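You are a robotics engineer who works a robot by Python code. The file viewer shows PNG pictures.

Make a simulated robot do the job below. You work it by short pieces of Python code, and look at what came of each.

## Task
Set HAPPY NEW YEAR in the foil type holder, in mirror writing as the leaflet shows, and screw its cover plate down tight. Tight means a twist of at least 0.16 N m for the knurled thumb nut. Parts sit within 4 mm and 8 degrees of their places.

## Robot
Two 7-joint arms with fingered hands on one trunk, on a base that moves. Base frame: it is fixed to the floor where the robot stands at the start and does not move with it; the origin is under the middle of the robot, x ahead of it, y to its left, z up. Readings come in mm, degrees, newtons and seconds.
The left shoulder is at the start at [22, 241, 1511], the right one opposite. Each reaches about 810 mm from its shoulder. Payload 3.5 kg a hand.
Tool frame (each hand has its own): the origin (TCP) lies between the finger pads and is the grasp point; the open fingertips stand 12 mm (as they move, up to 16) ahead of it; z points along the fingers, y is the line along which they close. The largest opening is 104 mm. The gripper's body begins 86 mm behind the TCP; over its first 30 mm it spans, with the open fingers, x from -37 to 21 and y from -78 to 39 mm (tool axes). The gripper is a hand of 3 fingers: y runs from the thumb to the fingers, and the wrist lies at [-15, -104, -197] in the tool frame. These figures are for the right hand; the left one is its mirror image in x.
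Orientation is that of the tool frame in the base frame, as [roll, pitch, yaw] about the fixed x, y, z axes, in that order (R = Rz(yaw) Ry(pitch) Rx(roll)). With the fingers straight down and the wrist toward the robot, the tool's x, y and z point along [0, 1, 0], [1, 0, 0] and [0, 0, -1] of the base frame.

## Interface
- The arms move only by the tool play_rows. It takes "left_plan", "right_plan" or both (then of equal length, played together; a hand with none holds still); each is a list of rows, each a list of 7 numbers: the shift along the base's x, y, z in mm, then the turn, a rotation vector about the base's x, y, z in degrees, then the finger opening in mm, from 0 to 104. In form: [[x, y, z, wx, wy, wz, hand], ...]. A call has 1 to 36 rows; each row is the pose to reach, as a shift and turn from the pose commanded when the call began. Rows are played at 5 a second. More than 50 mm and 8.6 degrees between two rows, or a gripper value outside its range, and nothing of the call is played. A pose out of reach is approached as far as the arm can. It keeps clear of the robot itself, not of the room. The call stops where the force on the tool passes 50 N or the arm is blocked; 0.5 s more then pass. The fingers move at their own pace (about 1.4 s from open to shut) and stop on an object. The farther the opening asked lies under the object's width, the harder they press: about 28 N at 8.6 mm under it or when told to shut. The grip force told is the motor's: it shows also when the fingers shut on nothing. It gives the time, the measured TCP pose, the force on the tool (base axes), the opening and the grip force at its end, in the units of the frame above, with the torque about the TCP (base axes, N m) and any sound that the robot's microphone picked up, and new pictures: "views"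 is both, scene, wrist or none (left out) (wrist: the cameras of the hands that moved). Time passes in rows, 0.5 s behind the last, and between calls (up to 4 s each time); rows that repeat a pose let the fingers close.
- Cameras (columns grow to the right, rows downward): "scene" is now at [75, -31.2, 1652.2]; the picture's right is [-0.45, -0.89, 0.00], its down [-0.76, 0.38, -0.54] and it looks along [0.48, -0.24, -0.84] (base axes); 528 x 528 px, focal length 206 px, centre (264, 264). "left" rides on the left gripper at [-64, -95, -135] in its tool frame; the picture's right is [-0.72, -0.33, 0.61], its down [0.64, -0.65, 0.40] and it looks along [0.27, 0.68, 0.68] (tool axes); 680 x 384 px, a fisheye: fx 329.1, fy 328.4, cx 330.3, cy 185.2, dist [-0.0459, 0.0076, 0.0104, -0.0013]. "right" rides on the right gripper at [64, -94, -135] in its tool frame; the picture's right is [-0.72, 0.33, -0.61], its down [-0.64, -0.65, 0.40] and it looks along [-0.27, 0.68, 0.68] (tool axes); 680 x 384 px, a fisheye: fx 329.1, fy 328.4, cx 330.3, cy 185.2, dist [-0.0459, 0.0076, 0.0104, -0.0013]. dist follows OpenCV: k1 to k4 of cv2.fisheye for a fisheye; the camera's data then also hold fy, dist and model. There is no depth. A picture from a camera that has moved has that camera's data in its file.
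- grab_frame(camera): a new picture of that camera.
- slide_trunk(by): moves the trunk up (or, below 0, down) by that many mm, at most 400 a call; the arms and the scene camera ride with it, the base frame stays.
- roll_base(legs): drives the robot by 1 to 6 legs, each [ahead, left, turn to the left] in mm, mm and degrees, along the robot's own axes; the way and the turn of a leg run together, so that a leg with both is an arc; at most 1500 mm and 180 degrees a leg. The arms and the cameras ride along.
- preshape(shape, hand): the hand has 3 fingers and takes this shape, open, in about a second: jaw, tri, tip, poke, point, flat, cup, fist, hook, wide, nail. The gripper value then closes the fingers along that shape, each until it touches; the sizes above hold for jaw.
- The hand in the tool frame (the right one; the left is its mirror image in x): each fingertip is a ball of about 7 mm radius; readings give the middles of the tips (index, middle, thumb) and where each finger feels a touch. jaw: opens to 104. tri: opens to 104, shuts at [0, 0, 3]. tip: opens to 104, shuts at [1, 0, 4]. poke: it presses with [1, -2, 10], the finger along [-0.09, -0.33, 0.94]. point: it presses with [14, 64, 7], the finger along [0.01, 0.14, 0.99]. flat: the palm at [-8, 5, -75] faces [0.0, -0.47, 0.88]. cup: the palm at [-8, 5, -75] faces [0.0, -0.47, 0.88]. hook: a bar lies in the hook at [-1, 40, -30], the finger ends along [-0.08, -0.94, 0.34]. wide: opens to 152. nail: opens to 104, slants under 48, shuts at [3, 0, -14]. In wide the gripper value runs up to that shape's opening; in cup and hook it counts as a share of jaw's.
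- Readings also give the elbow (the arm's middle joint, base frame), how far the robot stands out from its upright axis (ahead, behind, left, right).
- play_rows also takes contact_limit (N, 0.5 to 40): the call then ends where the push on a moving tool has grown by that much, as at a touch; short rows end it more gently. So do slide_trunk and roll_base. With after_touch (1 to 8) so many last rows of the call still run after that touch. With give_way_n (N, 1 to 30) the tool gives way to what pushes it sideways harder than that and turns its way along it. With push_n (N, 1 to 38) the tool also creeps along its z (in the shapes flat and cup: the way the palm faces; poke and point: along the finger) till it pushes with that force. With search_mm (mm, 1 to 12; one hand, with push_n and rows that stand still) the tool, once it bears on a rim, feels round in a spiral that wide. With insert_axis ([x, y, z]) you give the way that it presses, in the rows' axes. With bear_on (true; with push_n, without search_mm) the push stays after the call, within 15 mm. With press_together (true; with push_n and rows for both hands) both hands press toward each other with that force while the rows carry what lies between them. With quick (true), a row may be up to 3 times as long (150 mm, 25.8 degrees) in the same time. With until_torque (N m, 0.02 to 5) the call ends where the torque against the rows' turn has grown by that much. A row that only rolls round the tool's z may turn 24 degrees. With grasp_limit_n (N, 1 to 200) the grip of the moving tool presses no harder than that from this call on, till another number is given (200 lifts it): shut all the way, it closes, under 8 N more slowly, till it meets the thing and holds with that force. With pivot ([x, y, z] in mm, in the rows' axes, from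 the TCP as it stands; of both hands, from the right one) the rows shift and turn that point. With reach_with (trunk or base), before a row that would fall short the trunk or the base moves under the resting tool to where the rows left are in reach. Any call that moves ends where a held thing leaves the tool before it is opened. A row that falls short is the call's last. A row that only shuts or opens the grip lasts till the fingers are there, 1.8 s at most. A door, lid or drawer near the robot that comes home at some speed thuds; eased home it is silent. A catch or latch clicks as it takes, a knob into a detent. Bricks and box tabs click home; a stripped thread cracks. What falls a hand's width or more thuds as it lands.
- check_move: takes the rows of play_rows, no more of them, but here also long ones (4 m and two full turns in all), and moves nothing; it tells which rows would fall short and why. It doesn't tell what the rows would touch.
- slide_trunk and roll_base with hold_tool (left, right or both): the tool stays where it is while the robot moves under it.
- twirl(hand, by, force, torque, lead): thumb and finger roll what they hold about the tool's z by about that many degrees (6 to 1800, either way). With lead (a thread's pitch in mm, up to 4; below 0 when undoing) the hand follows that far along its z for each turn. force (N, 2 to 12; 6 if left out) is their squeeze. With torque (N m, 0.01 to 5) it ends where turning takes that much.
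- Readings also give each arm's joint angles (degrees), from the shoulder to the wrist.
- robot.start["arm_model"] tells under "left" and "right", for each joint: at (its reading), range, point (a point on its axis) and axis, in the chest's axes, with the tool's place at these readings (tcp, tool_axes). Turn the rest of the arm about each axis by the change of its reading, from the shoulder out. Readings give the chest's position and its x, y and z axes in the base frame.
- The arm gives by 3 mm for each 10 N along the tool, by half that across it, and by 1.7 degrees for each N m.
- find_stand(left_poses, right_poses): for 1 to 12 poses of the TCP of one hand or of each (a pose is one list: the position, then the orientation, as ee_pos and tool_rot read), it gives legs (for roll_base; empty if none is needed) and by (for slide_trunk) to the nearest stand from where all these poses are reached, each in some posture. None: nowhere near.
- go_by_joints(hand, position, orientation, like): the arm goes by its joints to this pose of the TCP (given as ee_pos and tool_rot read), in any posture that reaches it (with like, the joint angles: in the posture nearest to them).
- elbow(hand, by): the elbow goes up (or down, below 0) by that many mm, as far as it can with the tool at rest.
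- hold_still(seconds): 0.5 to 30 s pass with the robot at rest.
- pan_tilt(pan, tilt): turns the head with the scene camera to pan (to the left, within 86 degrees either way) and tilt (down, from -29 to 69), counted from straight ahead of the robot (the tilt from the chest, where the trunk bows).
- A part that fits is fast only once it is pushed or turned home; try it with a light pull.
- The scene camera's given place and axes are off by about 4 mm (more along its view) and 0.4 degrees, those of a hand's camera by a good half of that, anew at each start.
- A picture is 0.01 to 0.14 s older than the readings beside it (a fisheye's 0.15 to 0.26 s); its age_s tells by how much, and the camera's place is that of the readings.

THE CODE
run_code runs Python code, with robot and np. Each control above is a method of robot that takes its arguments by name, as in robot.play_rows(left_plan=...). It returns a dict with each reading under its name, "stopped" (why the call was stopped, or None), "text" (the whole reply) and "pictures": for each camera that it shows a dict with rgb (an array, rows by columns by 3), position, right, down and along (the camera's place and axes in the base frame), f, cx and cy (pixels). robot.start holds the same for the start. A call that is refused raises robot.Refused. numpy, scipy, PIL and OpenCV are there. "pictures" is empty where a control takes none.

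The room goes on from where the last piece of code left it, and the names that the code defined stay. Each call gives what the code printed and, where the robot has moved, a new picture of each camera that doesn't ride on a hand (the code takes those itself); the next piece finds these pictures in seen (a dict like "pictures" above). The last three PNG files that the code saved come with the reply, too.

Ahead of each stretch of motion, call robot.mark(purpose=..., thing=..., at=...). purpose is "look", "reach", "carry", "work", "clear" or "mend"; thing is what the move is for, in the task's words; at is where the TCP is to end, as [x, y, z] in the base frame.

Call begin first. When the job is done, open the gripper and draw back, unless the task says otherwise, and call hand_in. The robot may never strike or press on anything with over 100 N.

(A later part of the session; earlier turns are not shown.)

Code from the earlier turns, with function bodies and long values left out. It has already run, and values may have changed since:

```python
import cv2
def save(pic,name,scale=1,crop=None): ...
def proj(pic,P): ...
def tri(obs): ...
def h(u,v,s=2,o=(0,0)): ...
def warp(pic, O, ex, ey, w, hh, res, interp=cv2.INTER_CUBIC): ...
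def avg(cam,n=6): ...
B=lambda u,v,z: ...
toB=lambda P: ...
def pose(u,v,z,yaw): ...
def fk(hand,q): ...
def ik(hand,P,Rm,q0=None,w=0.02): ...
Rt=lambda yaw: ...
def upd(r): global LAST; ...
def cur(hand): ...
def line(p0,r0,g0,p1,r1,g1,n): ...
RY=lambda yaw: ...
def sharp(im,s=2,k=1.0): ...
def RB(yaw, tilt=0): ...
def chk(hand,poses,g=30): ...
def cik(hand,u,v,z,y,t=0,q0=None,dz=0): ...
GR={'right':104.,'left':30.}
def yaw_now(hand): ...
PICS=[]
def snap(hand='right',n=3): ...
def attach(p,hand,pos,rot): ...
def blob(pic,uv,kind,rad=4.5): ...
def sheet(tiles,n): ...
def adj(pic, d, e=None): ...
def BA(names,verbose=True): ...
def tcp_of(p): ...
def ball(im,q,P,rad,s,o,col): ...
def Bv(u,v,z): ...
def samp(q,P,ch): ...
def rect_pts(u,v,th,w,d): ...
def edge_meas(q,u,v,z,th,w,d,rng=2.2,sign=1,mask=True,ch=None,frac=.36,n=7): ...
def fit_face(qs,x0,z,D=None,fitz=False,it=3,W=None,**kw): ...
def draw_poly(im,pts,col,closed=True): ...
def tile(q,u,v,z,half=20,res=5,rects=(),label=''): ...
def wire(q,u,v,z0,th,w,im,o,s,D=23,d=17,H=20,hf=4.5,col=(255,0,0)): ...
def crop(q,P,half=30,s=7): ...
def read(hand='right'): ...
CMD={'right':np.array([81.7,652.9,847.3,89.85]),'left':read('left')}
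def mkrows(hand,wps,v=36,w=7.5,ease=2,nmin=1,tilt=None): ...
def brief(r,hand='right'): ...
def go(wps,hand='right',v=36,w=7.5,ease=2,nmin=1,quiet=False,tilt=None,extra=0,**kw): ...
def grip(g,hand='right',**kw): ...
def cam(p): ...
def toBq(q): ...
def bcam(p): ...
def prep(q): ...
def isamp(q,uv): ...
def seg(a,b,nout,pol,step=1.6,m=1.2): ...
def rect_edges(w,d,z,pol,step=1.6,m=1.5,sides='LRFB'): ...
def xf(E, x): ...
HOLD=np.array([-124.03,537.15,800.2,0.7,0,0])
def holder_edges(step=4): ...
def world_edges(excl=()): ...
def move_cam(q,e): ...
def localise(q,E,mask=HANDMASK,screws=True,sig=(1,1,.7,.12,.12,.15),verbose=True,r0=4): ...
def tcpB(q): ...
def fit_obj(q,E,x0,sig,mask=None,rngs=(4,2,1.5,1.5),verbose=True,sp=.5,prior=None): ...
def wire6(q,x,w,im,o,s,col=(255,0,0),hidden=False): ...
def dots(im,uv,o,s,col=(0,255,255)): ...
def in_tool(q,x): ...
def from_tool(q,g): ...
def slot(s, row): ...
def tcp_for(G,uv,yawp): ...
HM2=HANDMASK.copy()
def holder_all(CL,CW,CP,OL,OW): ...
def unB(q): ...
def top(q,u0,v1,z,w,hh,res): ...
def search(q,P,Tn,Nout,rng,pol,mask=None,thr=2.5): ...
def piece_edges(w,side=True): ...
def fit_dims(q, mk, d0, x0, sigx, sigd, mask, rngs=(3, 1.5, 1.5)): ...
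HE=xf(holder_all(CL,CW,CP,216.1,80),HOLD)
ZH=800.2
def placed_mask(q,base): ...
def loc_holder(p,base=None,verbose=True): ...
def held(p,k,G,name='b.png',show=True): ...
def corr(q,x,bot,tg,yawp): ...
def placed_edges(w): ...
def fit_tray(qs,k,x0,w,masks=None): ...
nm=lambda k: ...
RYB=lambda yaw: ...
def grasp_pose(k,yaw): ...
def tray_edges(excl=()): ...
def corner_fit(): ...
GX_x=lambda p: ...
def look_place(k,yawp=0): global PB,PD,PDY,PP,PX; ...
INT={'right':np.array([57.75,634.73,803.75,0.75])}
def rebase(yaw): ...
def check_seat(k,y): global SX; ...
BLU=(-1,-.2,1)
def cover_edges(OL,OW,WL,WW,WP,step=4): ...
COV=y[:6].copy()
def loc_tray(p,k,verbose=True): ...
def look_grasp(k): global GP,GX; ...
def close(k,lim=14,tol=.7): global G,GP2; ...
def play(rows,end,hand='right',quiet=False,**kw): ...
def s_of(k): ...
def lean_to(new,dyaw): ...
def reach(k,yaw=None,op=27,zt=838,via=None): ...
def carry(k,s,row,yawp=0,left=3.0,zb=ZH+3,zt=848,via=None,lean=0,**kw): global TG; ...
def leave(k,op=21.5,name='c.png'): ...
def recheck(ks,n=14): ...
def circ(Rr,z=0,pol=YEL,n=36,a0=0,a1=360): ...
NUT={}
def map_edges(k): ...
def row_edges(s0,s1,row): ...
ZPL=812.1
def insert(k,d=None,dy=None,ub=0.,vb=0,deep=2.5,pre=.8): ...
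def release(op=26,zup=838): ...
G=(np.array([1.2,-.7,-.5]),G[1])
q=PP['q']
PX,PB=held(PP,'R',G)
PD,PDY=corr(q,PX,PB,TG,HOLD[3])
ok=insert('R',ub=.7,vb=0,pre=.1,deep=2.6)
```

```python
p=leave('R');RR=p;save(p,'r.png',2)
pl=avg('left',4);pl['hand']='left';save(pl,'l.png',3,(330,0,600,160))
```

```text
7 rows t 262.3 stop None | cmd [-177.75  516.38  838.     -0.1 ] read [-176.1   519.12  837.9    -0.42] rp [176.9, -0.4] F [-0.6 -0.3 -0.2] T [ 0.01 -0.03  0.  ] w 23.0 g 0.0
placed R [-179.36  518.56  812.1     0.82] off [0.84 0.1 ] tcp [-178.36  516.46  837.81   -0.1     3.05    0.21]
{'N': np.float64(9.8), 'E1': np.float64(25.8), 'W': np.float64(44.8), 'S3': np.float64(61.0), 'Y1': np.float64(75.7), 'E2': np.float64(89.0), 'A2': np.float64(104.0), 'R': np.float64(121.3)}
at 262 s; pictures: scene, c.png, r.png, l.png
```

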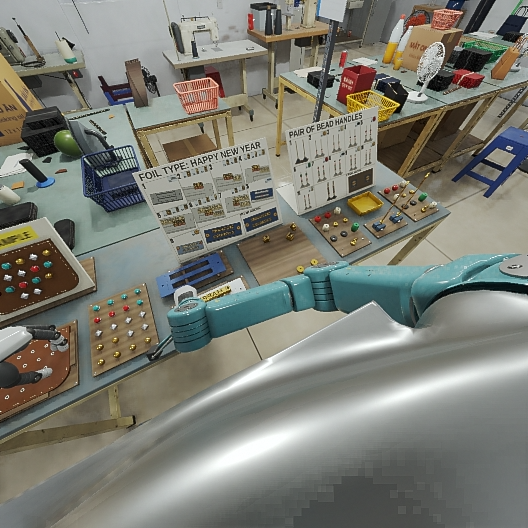

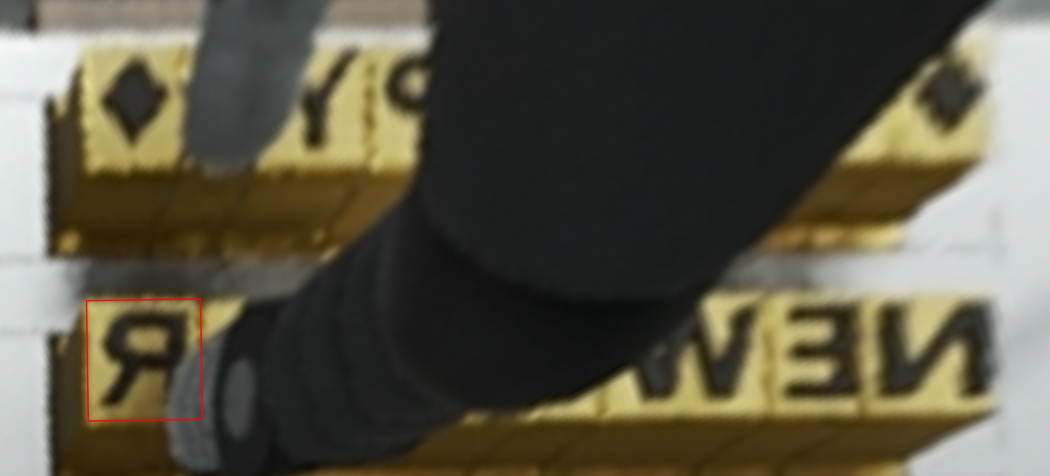

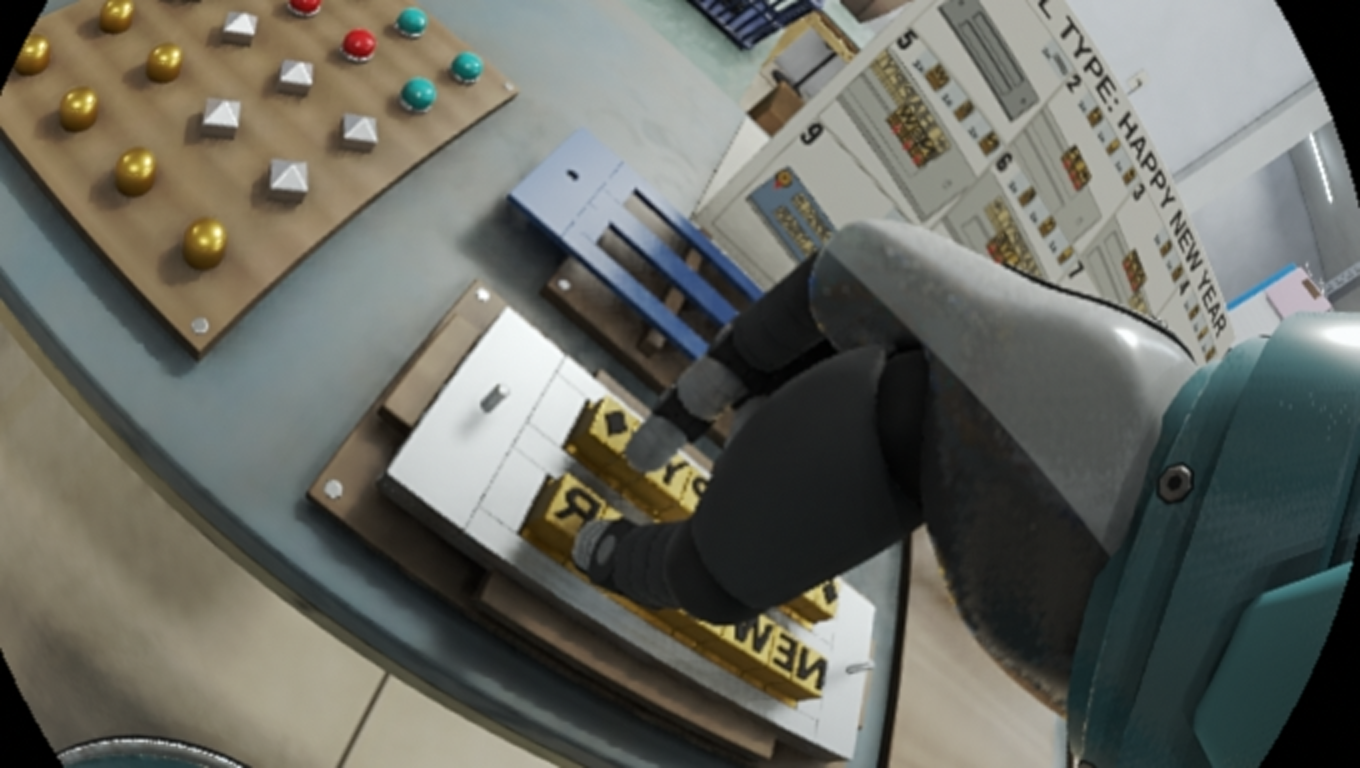

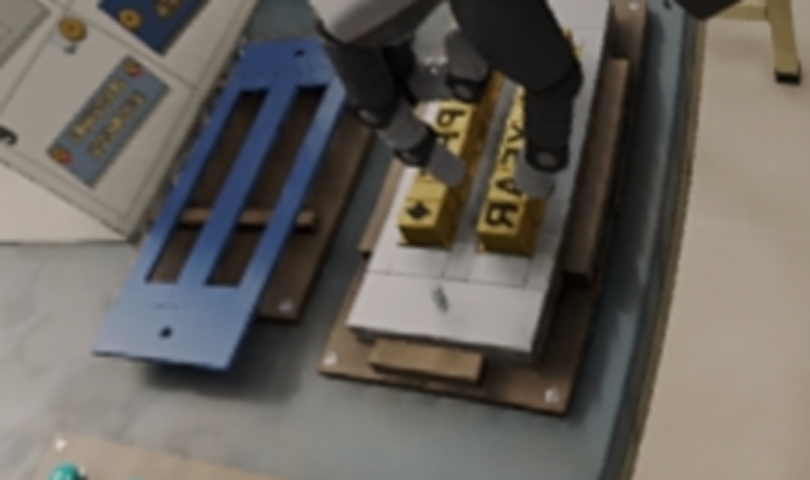

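```python
def cyl(q,x,y,z0,z1,rad,im,o,s,col=(255,0,0)):
    a=np.linspace(0,2*np.pi,24)
    for z in(z0,z1): draw_poly(im,(proj(q,np.c_[x+rad*np.cos(a),y+rad*np.sin(a),0*a+z])-o+.5)*s-.5,col)
HX=lambda x,y=0:xf(np.array([[x,y,0]+[0]*9],float),HOLD)[0,:3]
tl=[]
for sx,idx in((-1,[5,13,22,42,48,54,len(PICS)-1,76]),(1,[0,5,14,19,55,56,76,74])):
    for i in idx:
        q=PICS[i]['q'];c=HX(sx*94.5);im,o=crop(q,c+[0,0,6],20,5);cyl(q,c[0],c[1],800.2,812.2,2,im,o,5);cv2.putText(im,str(i),(2,12),0,.45,(0,255,0));tl.append(im)
save(sheet(tl,8),'a.png')
CX=lambda x,y=0,z=0:xf(np.array([[x,y,z]+[0]*9],float),COV)[0,:3]
tl=[]
for sx,idx in((-1,[22,31,42,48,49,len(PICS)-1]),(1,[14,15,19,20,56,74])):
    for i in idx:
        q=PICS[i]['q'];c=CX(sx*94.5);im,o=crop(q,c,13,10);cyl(q,c[0],c[1],c[2],c[2],2.75,im,o,10);cv2.putText(im,str(i),(2,12),0,.45,(0,255,0));tl.append(im)
save(sheet(tl,6),'b.png')
```

```text
at 262 s; pictures: a.png, b.png
```

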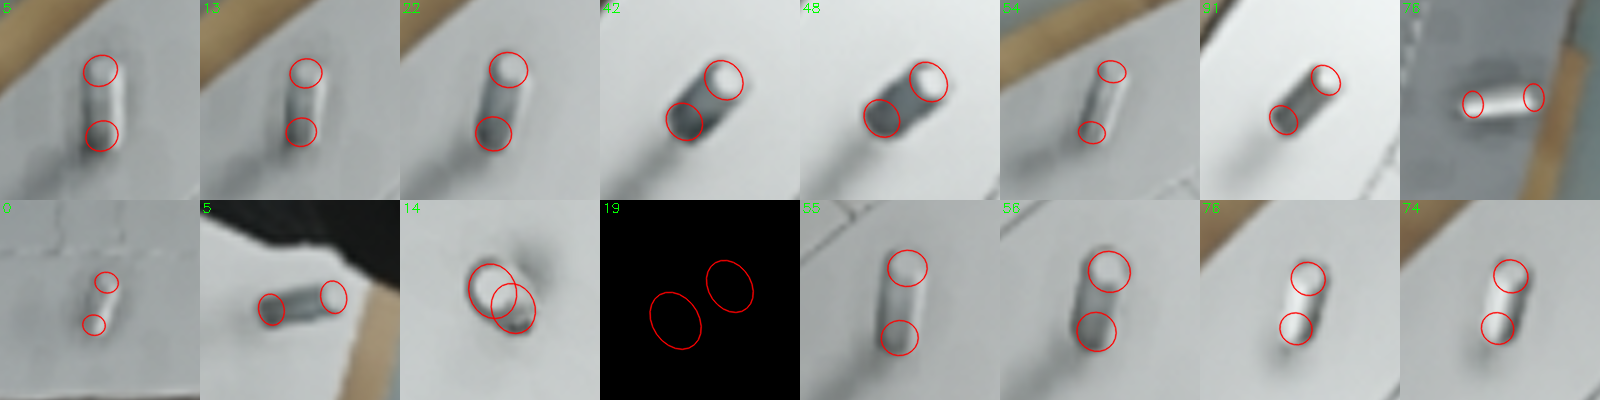

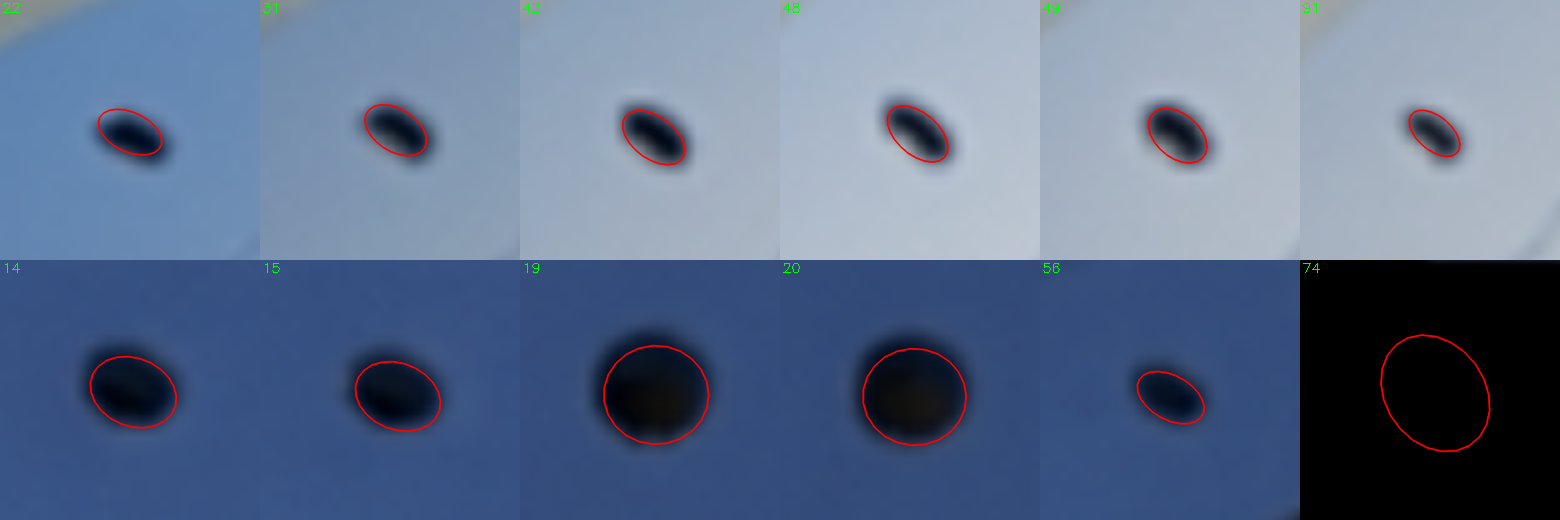

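```python
def side(q,v,u0,u1,z0,z1,res,lab=''):
    a=np.radians(.7);im=np.ascontiguousarray(warp(q,[u0,v,z1],[np.cos(a),np.sin(a),0],[0,0,-1],u1-u0,z1-z0,res))
    for z in range(int(z0),int(z1),2): cv2.line(im,(0,int((z1-z)*res)),(8 if z%10 else 20,int((z1-z)*res)),(255,0,0),1)
    for z in range(int(z0),int(z1)):
        if z%10==0: cv2.putText(im,str(z),(22,int((z1-z)*res)+4),0,.4,(255,0,0))
    cv2.putText(im,lab,(60,12),0,.45,(0,255,0));return im
a=CX(-80,-39.9);b=HX(-80,-40)
ims=[side(PICS[i]['q'],a[1],a[0],a[0]+120,776,808,7,'cover edge %d'%i) for i in(22,31)]+[side(PICS[i]['q'],b[1],b[0],b[0]+120,776,808,7,'holder edge %d'%i) for i in(54,60)]
save(sheet(ims,2),'a.png')
# cleats and bars: corners seen from two sides
save(np.hstack([crop(PICS[14]['q'],HX(64,45)-[0,0,7],40,8)[0],crop(PICS[76]['q'],HX(64,45)-[0,0,7],40,8)[0]]),'b.png')
print(proj(PICS[14]['q'],HX(64,45)-[0,0,7]).round()-40,proj(PICS[76]['q'],HX(64,45)-[0,0,7]).round()-40)
ims=[]
for i in(9,len(PICS)-4,68,63):
    q=PICS[i]['q'];im,o=crop(q,NUT['n1'][:3],35,6);cyl(q,*NUT['n1'][:2],787,794.4,11.2,im,o,6);ims.append(im)
save(np.hstack(ims),'c.png')
```

```text
[ 37. 137.] [ 79. 235.]
at 262 s; pictures: a.png, b.png, c.png
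```

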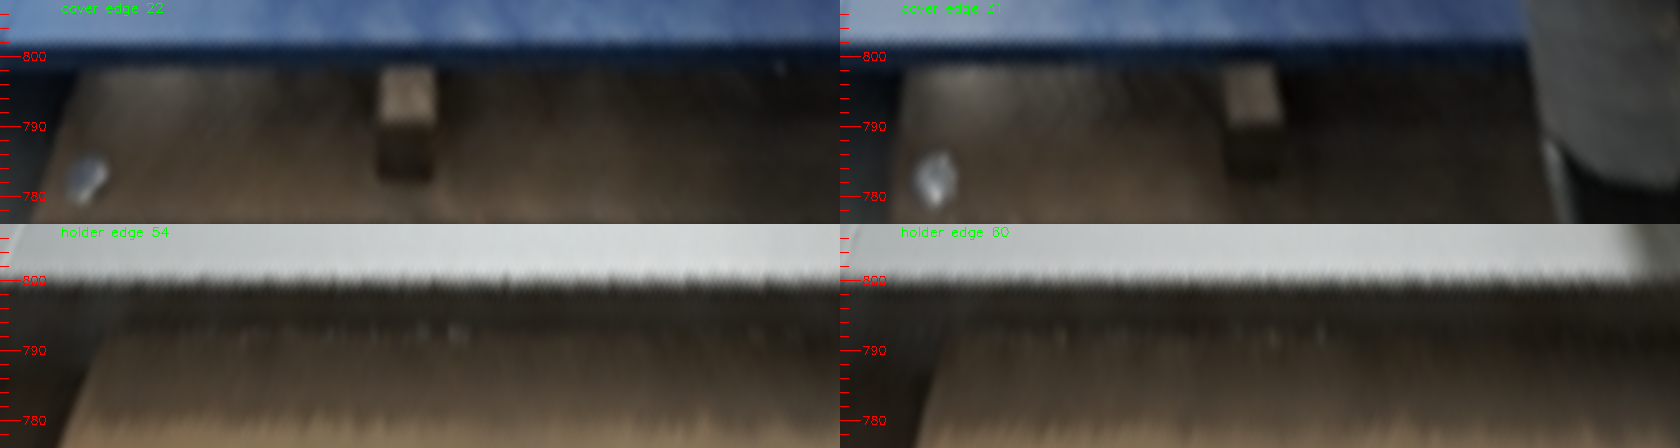

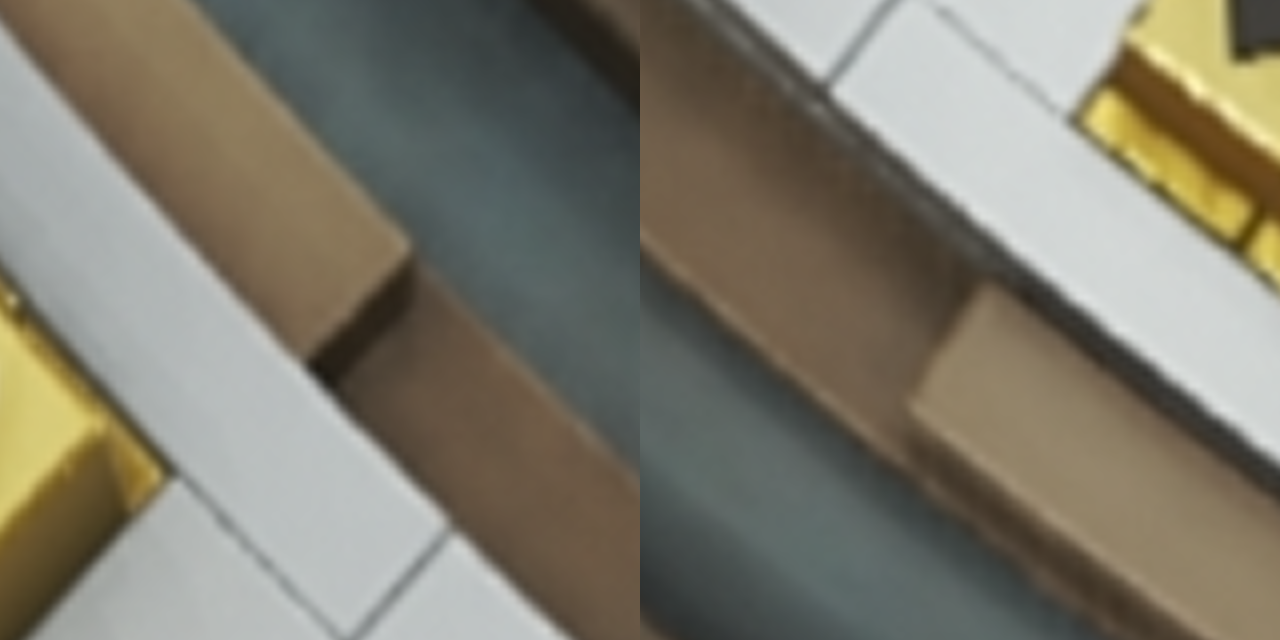

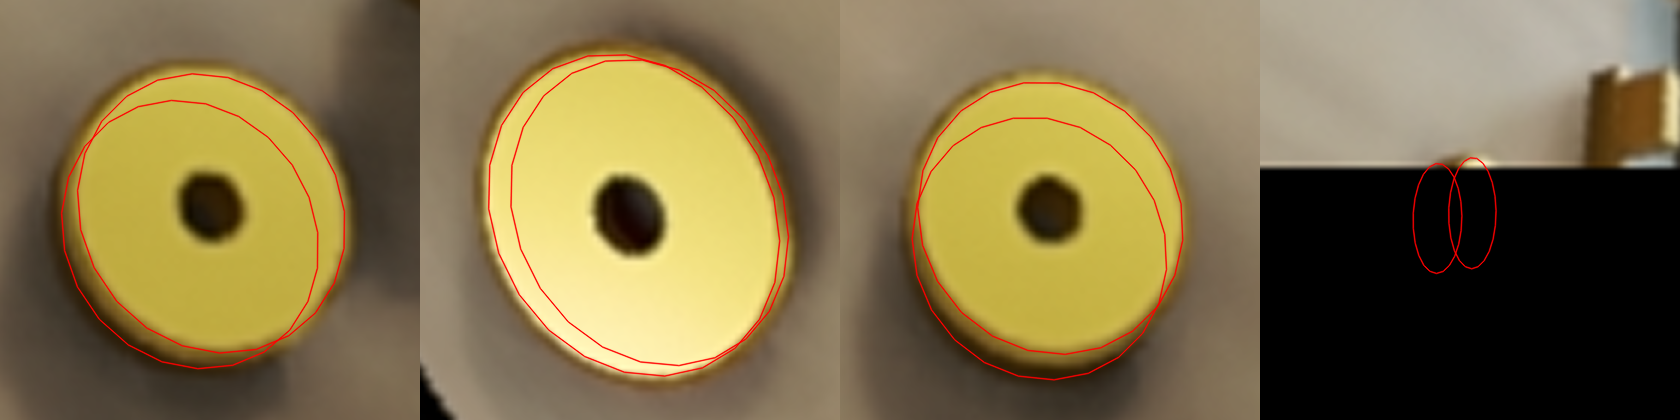

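```python
print(tri([(PICS[14]['q'],h(412,245,8,(37,137))),(PICS[76]['q'],h(268,405,8,(79,235)))]))
yaw=COV[3];g=np.r_[COV[:2]-RYB(yaw).apply([1.2,0,0])[:2],803.8]
robot.mark(purpose='reach',thing='cover plate',at=B(*g).tolist())
r=upd(robot.preshape(shape='tri',hand='right'));GR['right']=104;print(r['right_fingertips'],r['right_grip_width'])
INT['right'][2]+=.7;rebase(yaw);c=CMD['right']
r=go([(g[0],g[1]+.5,836,yaw,100),(g[0],g[1]+.5,820,yaw,97,14),(g[0],g[1]+.5,g[2],yaw,97,8)],tilt=lean_to([0,0,0],yaw-c[3]))
print(r['right_fingertips']);p=snap();save(p,'r.png',2)
```

```text
(array([-60.31, 590.18, 793.94]), [array([-0.3, -0. ]), array([-0.3,  0. ])])
[[7.0, 58.4, 3.2], [-9.4, 53.7, 4.4], [0.2, -58.6, 2.6]] 101.6
   last true-int [-3.8  -1.17  1.2   0.4 ]
10 rows t 265.6 stop None | cmd [-153.06  665.03  803.8     1.23] read [-151.77  663.63  805.5     0.8 ] rp [179.9, -0.5] F [-0.9 -0.2  1. ] T [-0.01 -0.01  0.01] w 97.4 g 0.1
[[8.3, 55.9, 3.9], [-9.0, 54.8, 4.3], [0.4, -56.2, 2.8]]
at 266 s; pictures: scene, r.png
```

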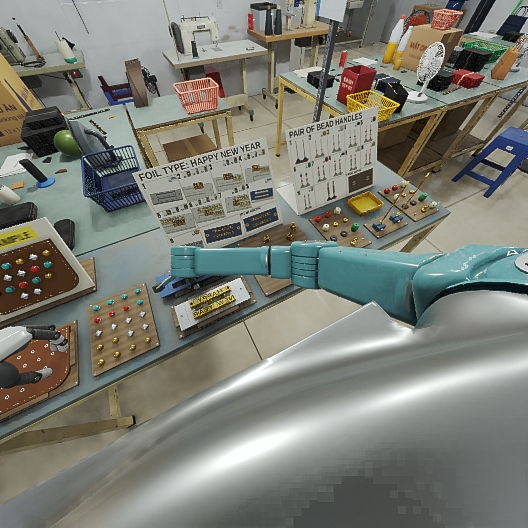

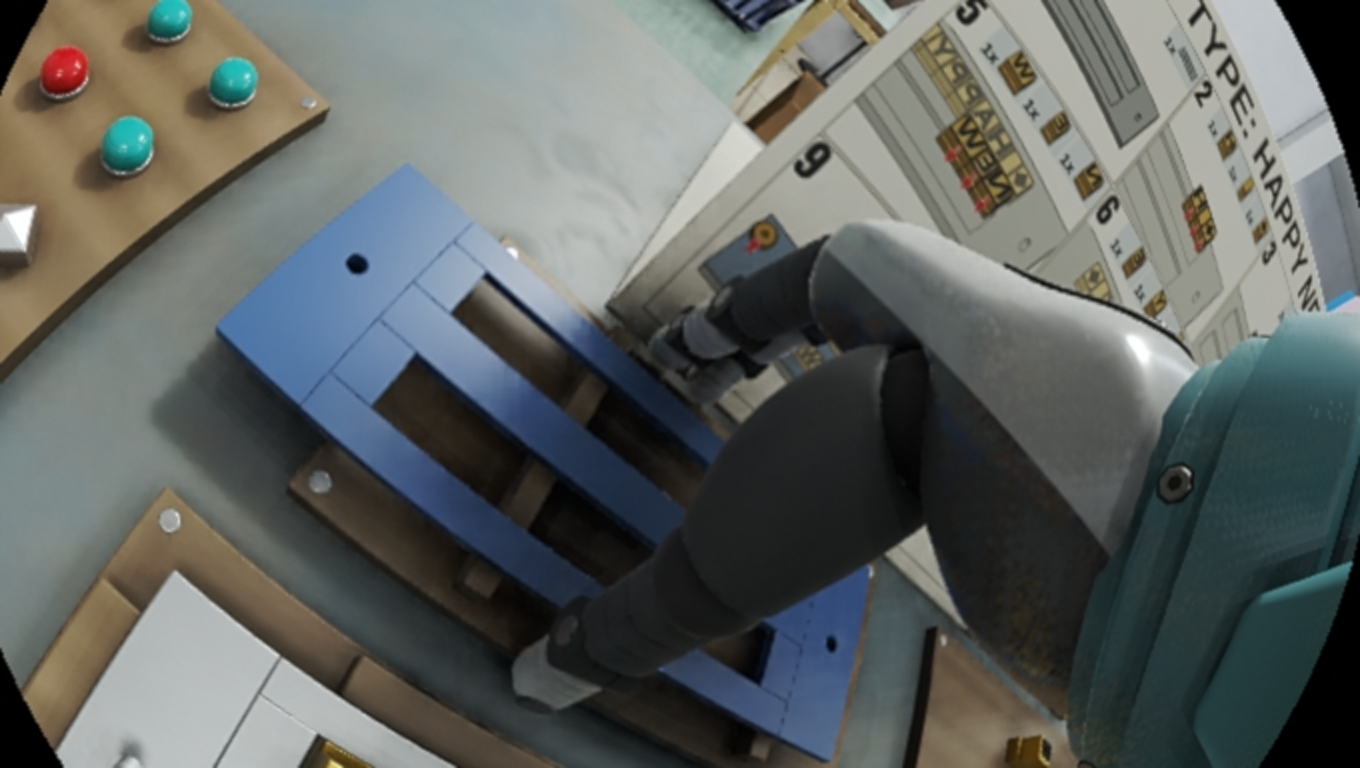

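```python
RC0=p
HM3=np.zeros((384,680),np.uint8)
cv2.fillPoly(HM3,[np.array([(680,150),(600,165),(500,125),(440,102),(405,115),(360,145),(318,172),(320,195),(345,215),(345,235),(335,262),(300,285),(270,298),(250,335),(255,362),(290,362),(330,342),(385,318),(435,282),(480,320),(530,384),(680,384)])],1)
BR=(.6,1,1);NB=(-.6,-1,-1)
def plate_edges(OL,OW,WL,WW,WP,HS,HR,step=3):
    E=[rect_edges(OL,OW,0,BR,step,3,'F'),rect_edges(OL,OW,0,BLU,step,3,'LRB')]
    for sy in(1,-1): E.append(rect_edges(WL,WW,0,NB,step,2.5)+np.r_[0,sy*WP/2,np.zeros(10)])
    for sx in(1,-1): E.append(circ(HR,0,NB,16)+np.r_[sx*HS,np.zeros(11)])
    return np.vstack(E)
def show_fit(q,E,name,s=2.4):
    im=cv2.resize(q['rgb'],None,fx=s,fy=s,interpolation=cv2.INTER_CUBIC)
    for a in (proj(q,E[:,:3])+.5)*s-.5:
        if abs(a).max()<3000: cv2.circle(im,(int(a[0]*16),int(a[1]*16)),18,(255,0,0),-1,cv2.LINE_AA,4)
    save(im,name)
q=bcam(p);q=localise(q,np.vstack([HE,xf(plate_edges(216.1,80,134.1,20.7,36,94.2,3.2),COV)]),placed_mask(q,HM3),screws=False,sig=(1.5,1.5,1,.2,.2,.3),r0=5);p['q']=q
y,e,_=fit_dims([q,PICS[19]['q'],PICS[14]['q']],lambda d:plate_edges(*d),[216.11,80.01,134.11,20.71,36.01,94.21,3.2],COV,[2,2,1,1,.5,.5],[1]*7,[HM3,HM2,HM2]);print(y,e)
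PLD=y[6:].copy();PE=plate_edges(*PLD)
x,uv=fit_obj(q,PE,COV,[3,3,3,2,1,1],HM3);g=in_tool(q,x);t=tcpB(q)[0];print('tcp',t,'plate top in tool',g[0])
show_fit(q,xf(PE,x),'a.png')
```

```text
loc e [-3.04 -0.03 -0.74  0.69 -0.41  0.06] n 319 0 med px 0.13 sd [0.21 0.22 0.27 0.11 0.06 0.03]
[-154.36  664.53  801.31    1.25    0.09    0.42  215.97   79.7   134.32   20.71   36.14   94.16    3.18] 0.1125208199373625
fit [-154.4   664.48  801.28    1.11    0.29    0.33] n 292 / 422 med px 0.10 sd [0.06 0.07 0.09 0.05 0.1  0.07]
tcp [-154.67  663.38  803.97    0.95    0.8     0.23] plate top in tool [-0.3   1.05  2.7 ]
at 266 s; pictures: a.png
```

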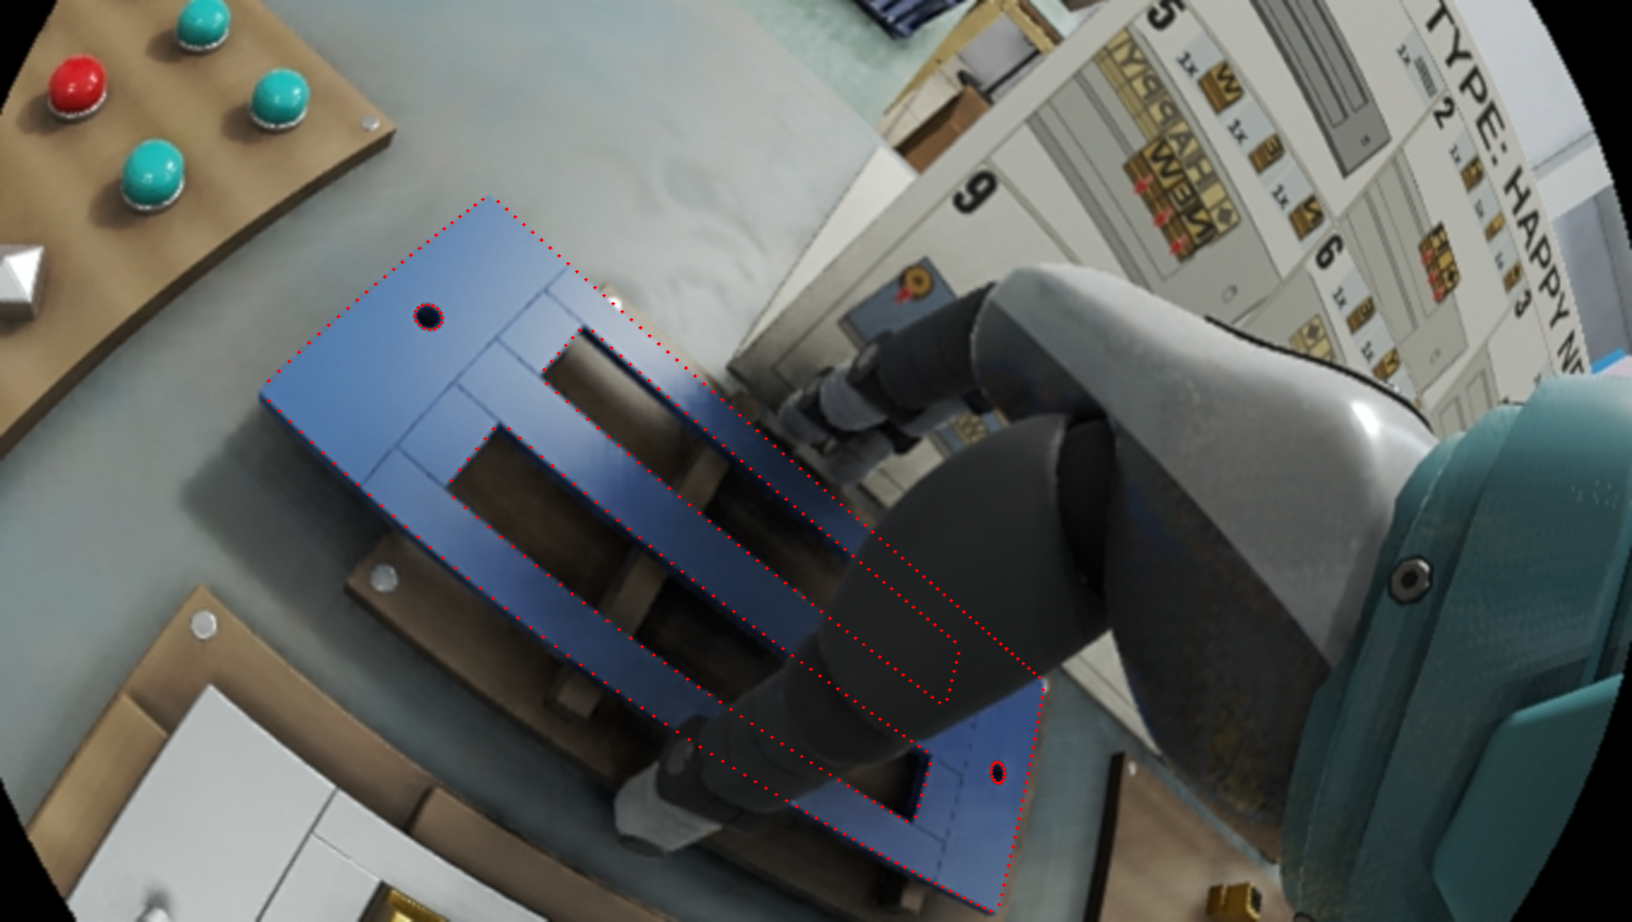

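```python
CMD['right']=t[:4].copy();c=CMD['right'];d=np.array([1.2,.8,-.3]);row=[*map(float,B(*d)),0,0,0]
r=play([row+[88.],row+[66.],row+[66.]],[*(c[:3]+d),c[3],66],grasp_limit_n=16);print(r['right_fingertips'])
p=snap();q=bcam(p);q=localise(q,np.vstack([HE,xf(PE,COV)]),placed_mask(q,HM3),screws=False,sig=(1.5,1.5,1,.2,.2,.3),r0=5);p['q']=q
x,uv=fit_obj(q,PE,COV,[3,3,3,2,1,1],HM3);g=in_tool(q,x);t=tcpB(q)[0];print('tcp',t,'plate top in tool',g[0],(RYB(0)*g[1]).as_euler('ZXY',degrees=True))
show_fit(q,xf(PE,x),'a.png',2)
```

```text
3 rows t 267.0 stop None | cmd [-153.47  664.18  803.67    0.95] read [-151.3   664.81  803.4     0.8 ] rp [180.0, -0.5] F [0.9 0.3 0.1] T [-0.04 -0.01  0.03] w 75.6 g 16.5 right_touch: [[7.8, 40.0, 4.2], [-9.6, 39.8, 4.5], [-0.3, -40.3, 3.5]]
[[7.7, 45.3, 4.6], [-8.6, 44.8, 3.8], [-0.5, -45.6, 3.0]]
loc e [-2.88 -0.4  -1.66  0.41 -0.24  0.05] n 320 0 med px 0.13 sd [0.23 0.23 0.32 0.12 0.06 0.03]
fit [-154.45  664.78  800.93    1.06    0.4     0.18] n 294 / 422 med px 0.10 sd [0.06 0.07 0.09 0.05 0.1  0.08]
tcp [-154.2   664.19  803.7     0.83    0.47    0.31] plate top in tool [0.22 0.56 2.78] [ 0.23 -0.08 -0.12]
at 267 s; pictures: scene, a.png
```

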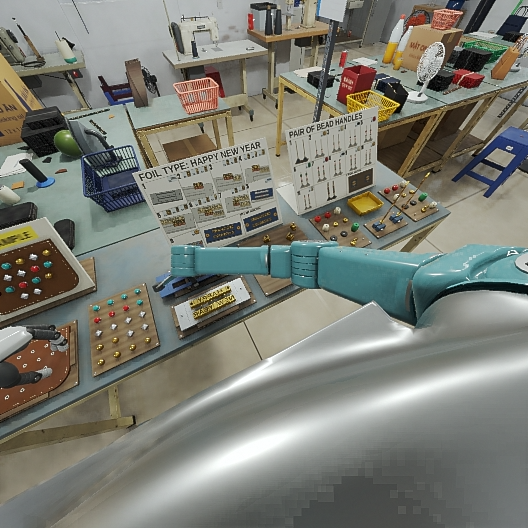

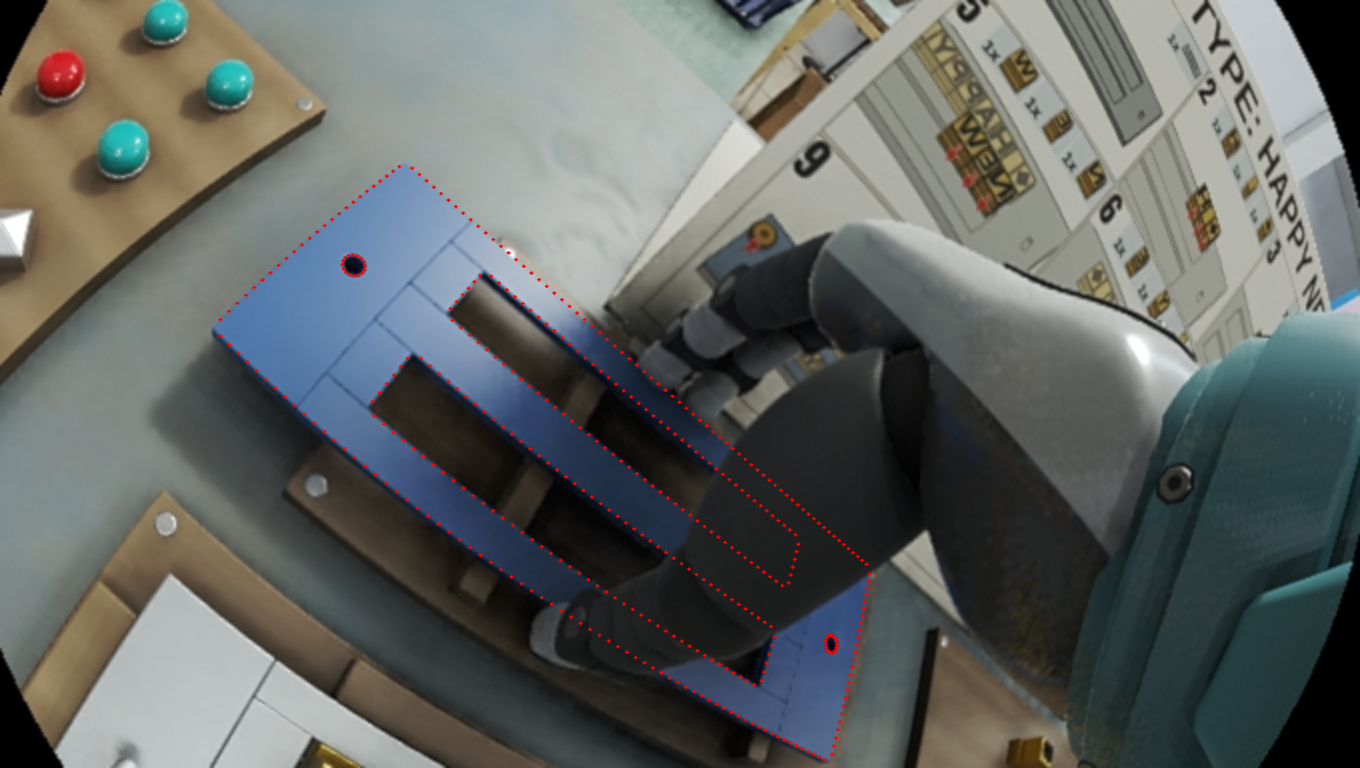

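```python
GC=g;CMD['right']=t[:4].copy();c=CMD['right'];COVER_ON_STAND=False
robot.mark(purpose='carry',thing='cover plate',at=B(HOLD[0],HOLD[1],806).tolist())
r=go([(c[0],c[1],c[2]+6,c[3],66,4),(c[0],c[1]-4,836,c[3],66,9)],ease=1.5);print(r['right_fingertips'])
p=snap();q=bcam(p);q=localise(q,HE,placed_mask(q,HM3),screws=False,sig=(1.5,1.5,1,.2,.2,.3),r0=5);p['q']=q
x,uv=fit_obj(q,PE,from_tool(q,GC),[3,3,3,3,3,5],HM3,rngs=(8,5,3,1.5,1.5));g=in_tool(q,x);t=tcpB(q)[0];print('tcp',t,'plate top in tool',g[0],(RYB(0)*g[1]).as_euler('ZXY',degrees=True))
show_fit(q,xf(PE,x),'a.png',2)
```

```text
7 rows t 269.2 stop stopped in row 7 (right hand): the held thing left the tool; the commanded pose is now the measured one | cmd [-151.96  661.8   836.6     0.8 ] read [-151.96  661.8   836.6     0.8 ] rp [179.9, -0.5] F [ 0.3 -0.4 -1.4] T [-0.    0.01  0.  ] w 67.8 g 0.1
[[8.0, 39.9, 4.4], [-8.6, 40.2, 3.2], [-0.2, -41.0, 3.0]]
loc e [-1.06  0.52  0.06  0.02  0.04  0.17] n 33 0 med px 0.10 sd [0.61 0.58 1.   0.19 0.2  0.15]
fit [-159.24  660.89  833.05   -0.74    5.07   -2.4 ] n 72 / 422 med px 0.50 sd [0.15 0.35 0.55 0.23 0.58 0.64]
tcp [-153.88  660.85  837.01    0.95    0.14    0.54] plate top in tool [5.32 0.11 4.01] [-1.64  4.94 -2.94]
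at 269 s; pictures: scene, a.png
```

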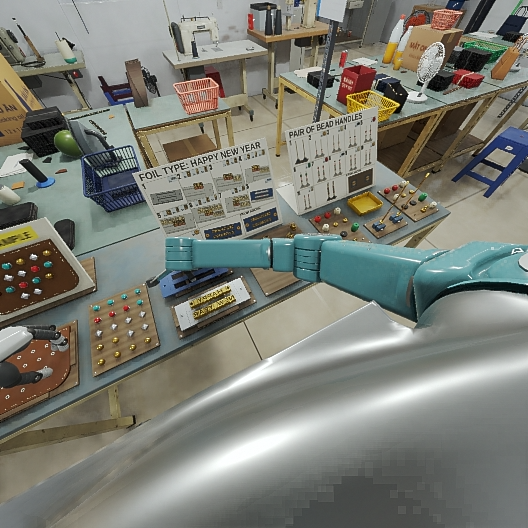

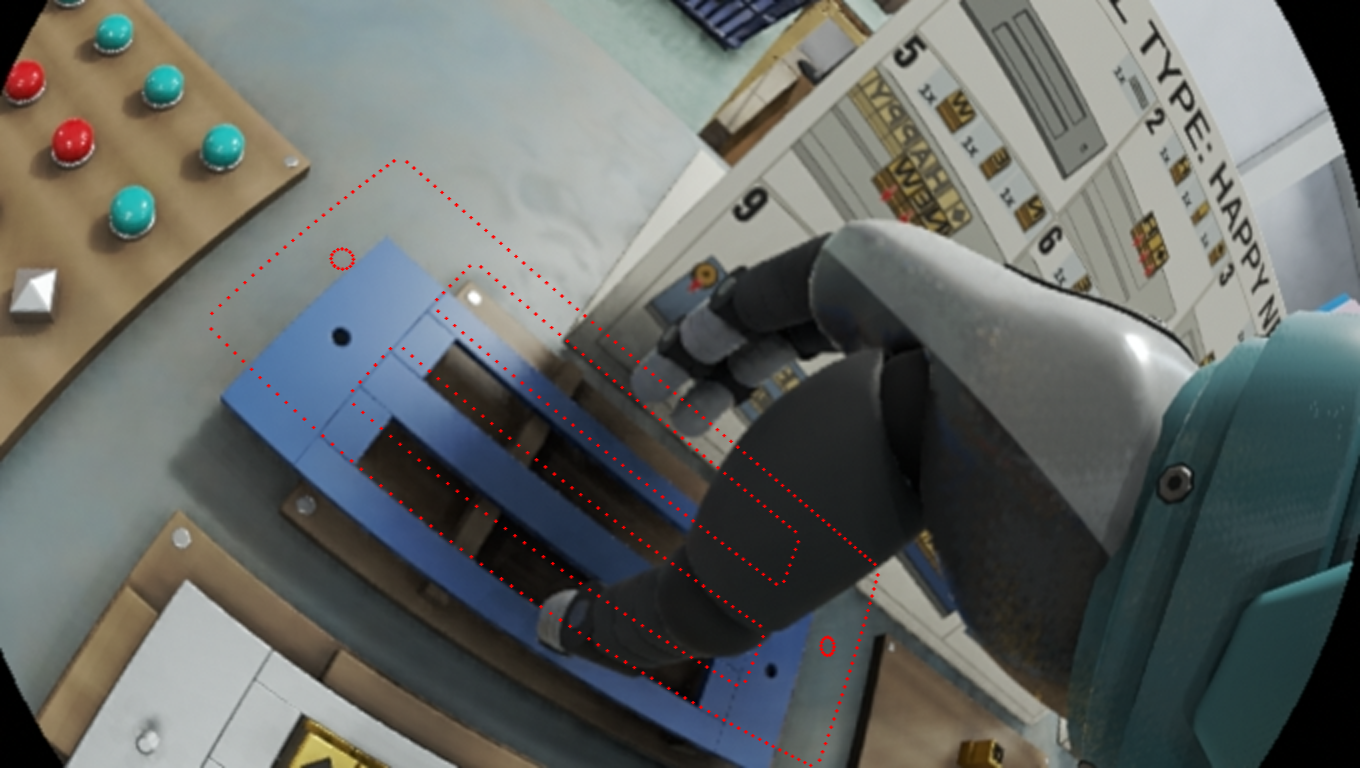

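```python
print(r['text'][-400:])
best=None
for dv in(-4,-8,-12):
  for du in(-4,0,4):
    x0=COV+[du,dv,0,0,0,0];x,uv=fit_obj(q,PE,x0,[5,5,1,3,.5,.5],HM3,rngs=(10,6,3,1.5,1.5),verbose=False)
    if best is None or len(uv)>best[1]: best=(x,len(uv))
x,uv=fit_obj(q,PE,best[0],[5,5,1,3,1,1],HM3);COV2=x;g=in_tool(q,x);print(g[0],(RYB(0)*g[1]).as_euler('ZXY',degrees=True))
show_fit(q,xf(PE,x),'a.png',2)
pl=avg('left',4);pl['hand']='left';save(pl,'l.png',4,(330,0,600,160))
```

```text
-100.0]
trunk travel left (down, up): [-346.0, 408.0]
robot x, y, heading: [175.8, 68.3, -24.0]
stands out: [595.0, 240.0, 609.0, 304.0]
chest position: [208.1, 51.0, 1251.8]
chest axes: [[0.9105, -0.4027, -0.0933], [0.4045, 0.9145, 0.0], [0.0853, -0.0378, 0.9956]]
head pan, tilt: [-26.5, 57.6]
stopped in row 7 (right hand): the held thing left the tool; the commanded pose is now the measured one
fit [-148.41  659.63  802.2     0.13    0.09    0.5 ] n 306 / 422 med px 0.09 sd [0.06 0.07 0.12 0.05 0.13 0.1 ]
[-5.77 -1.41 34.76] [-0.82 -0.05 -0.04]
at 269 s; pictures: a.png, l.png
```

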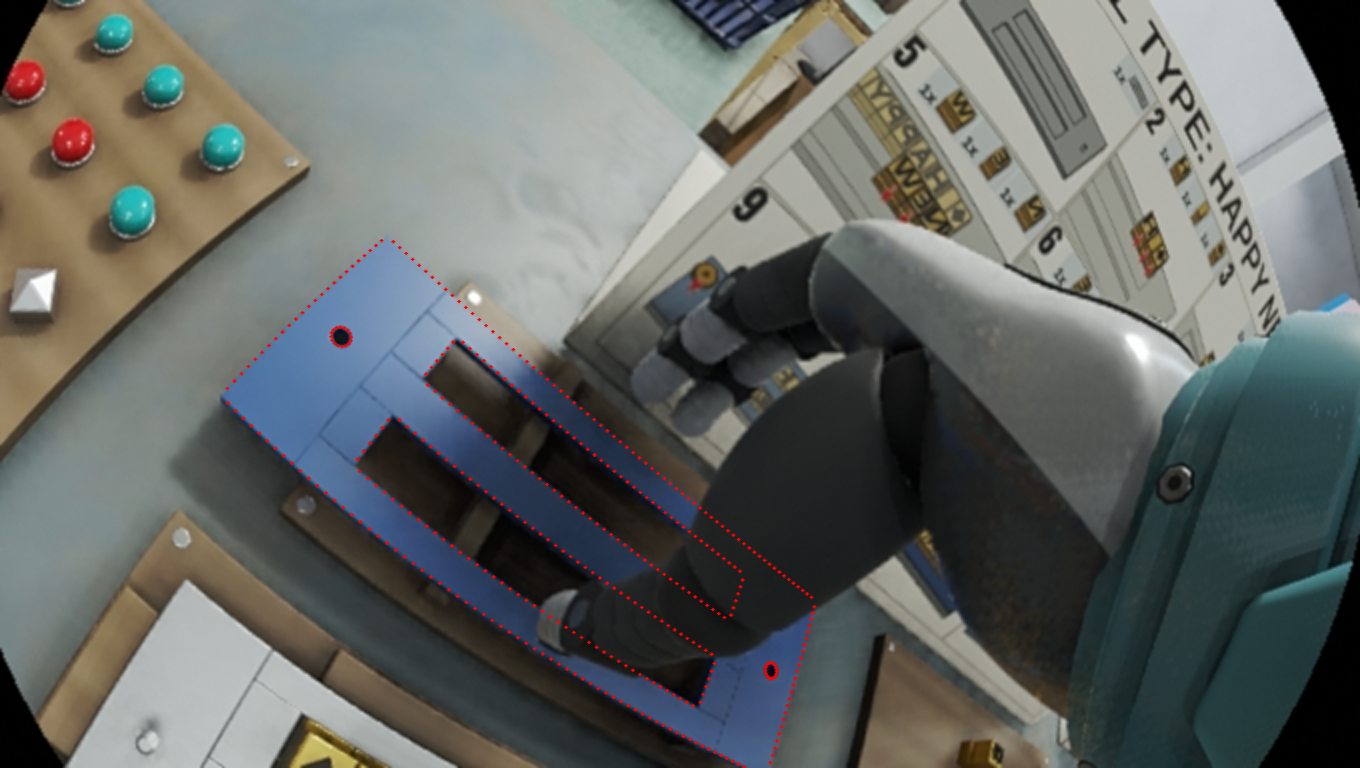

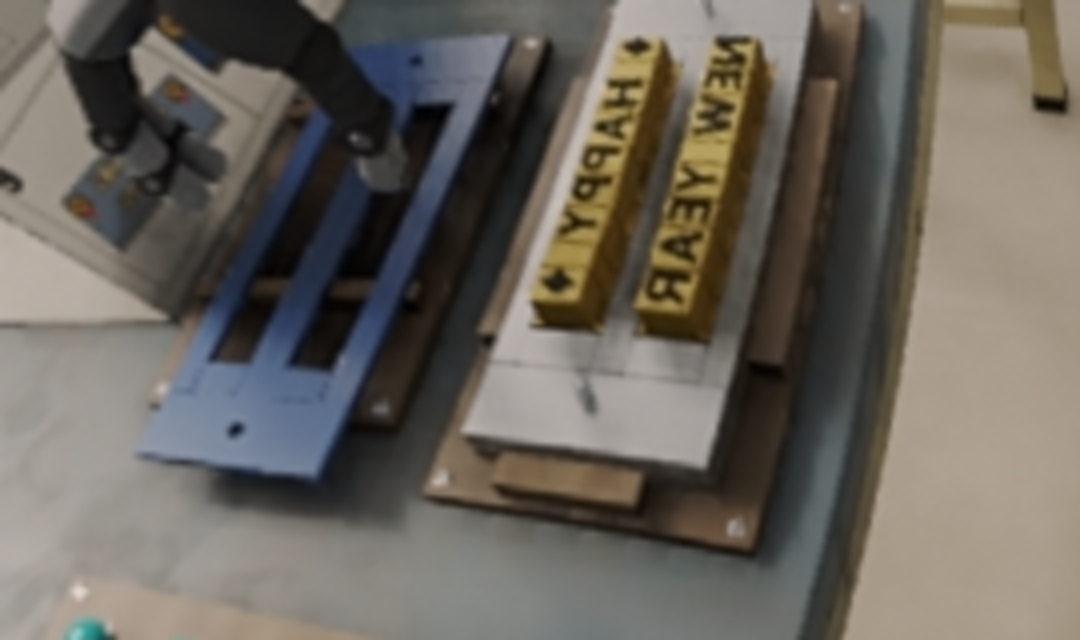

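```python
COV=COV2.copy();COV[2]=801.3;t=tcpB(q)[0];CMD['right']=t[:4].copy();CMD['right'][2]-=.5
tgt=np.r_[COV2[:2]+[.9,-.1],800.2]
robot.mark(purpose='mend',thing='cover plate',at=B(*tgt).tolist())
c=CMD['right'];GR['right']=97
r=go([(tgt[0],tgt[1],826,COV[3],97,4),(tgt[0],tgt[1],tgt[2]+4,COV[3],97,9),(tgt[0],tgt[1],tgt[2],COV[3],97,4)],ease=1.5);print(r['right_fingertips'])
def look_plate(x0,name='a.png',withplate=False,rngs=(5,3,1.5,1.5),sig=[3,3,3,3,3,4]):
    p=snap();q=bcam(p);q=localise(q,np.vstack([HE,xf(PE,COV)]) if withplate else HE,placed_mask(q,HM3),screws=False,sig=(1.5,1.5,1,.2,.2,.3),r0=5);p['q']=q
    x,uv=fit_obj(q,PE,x0 if not isinstance(x0,tuple) else from_tool(q,x0),sig,HM3,rngs=rngs);g=in_tool(q,x);t=tcpB(q)[0];print('tcp',t,'plate top in tool',g[0],(RYB(0)*g[1]).as_euler('ZXY',degrees=True))
    show_fit(q,xf(PE,x),name,2);return p,x,g,t
p,x,g,t=look_plate(COV,withplate=True)
```

```text
9 rows t 271.5 stop None | cmd [-147.51  659.53  800.2     0.13] read [-144.48  660.35  800.9    -0.2 ] rp [179.9, -0.5] F [-0.3  0.4 -0.5] T [-0.02  0.01 -0.01] w 96.4 g 0.0
[[8.2, 54.3, 3.8], [-9.1, 56.3, 3.7], [0.4, -56.5, 1.6]]
loc e [-2.27  0.67 -0.79  0.08  0.1   0.08] n 319 0 med px 0.09 sd [0.19 0.19 0.23 0.09 0.05 0.03]
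fit [-148.48  659.64  801.28    0.08    0.07    0.44] n 290 / 422 med px 0.10 sd [0.06 0.07 0.09 0.05 0.1  0.07]
tcp [-148.26  660.51  799.57   -0.03    0.19    0.6 ] plate top in tool [ 0.24 -0.87 -1.71] [ 0.11 -0.12 -0.16]
at 272 s; pictures: scene, a.png
```

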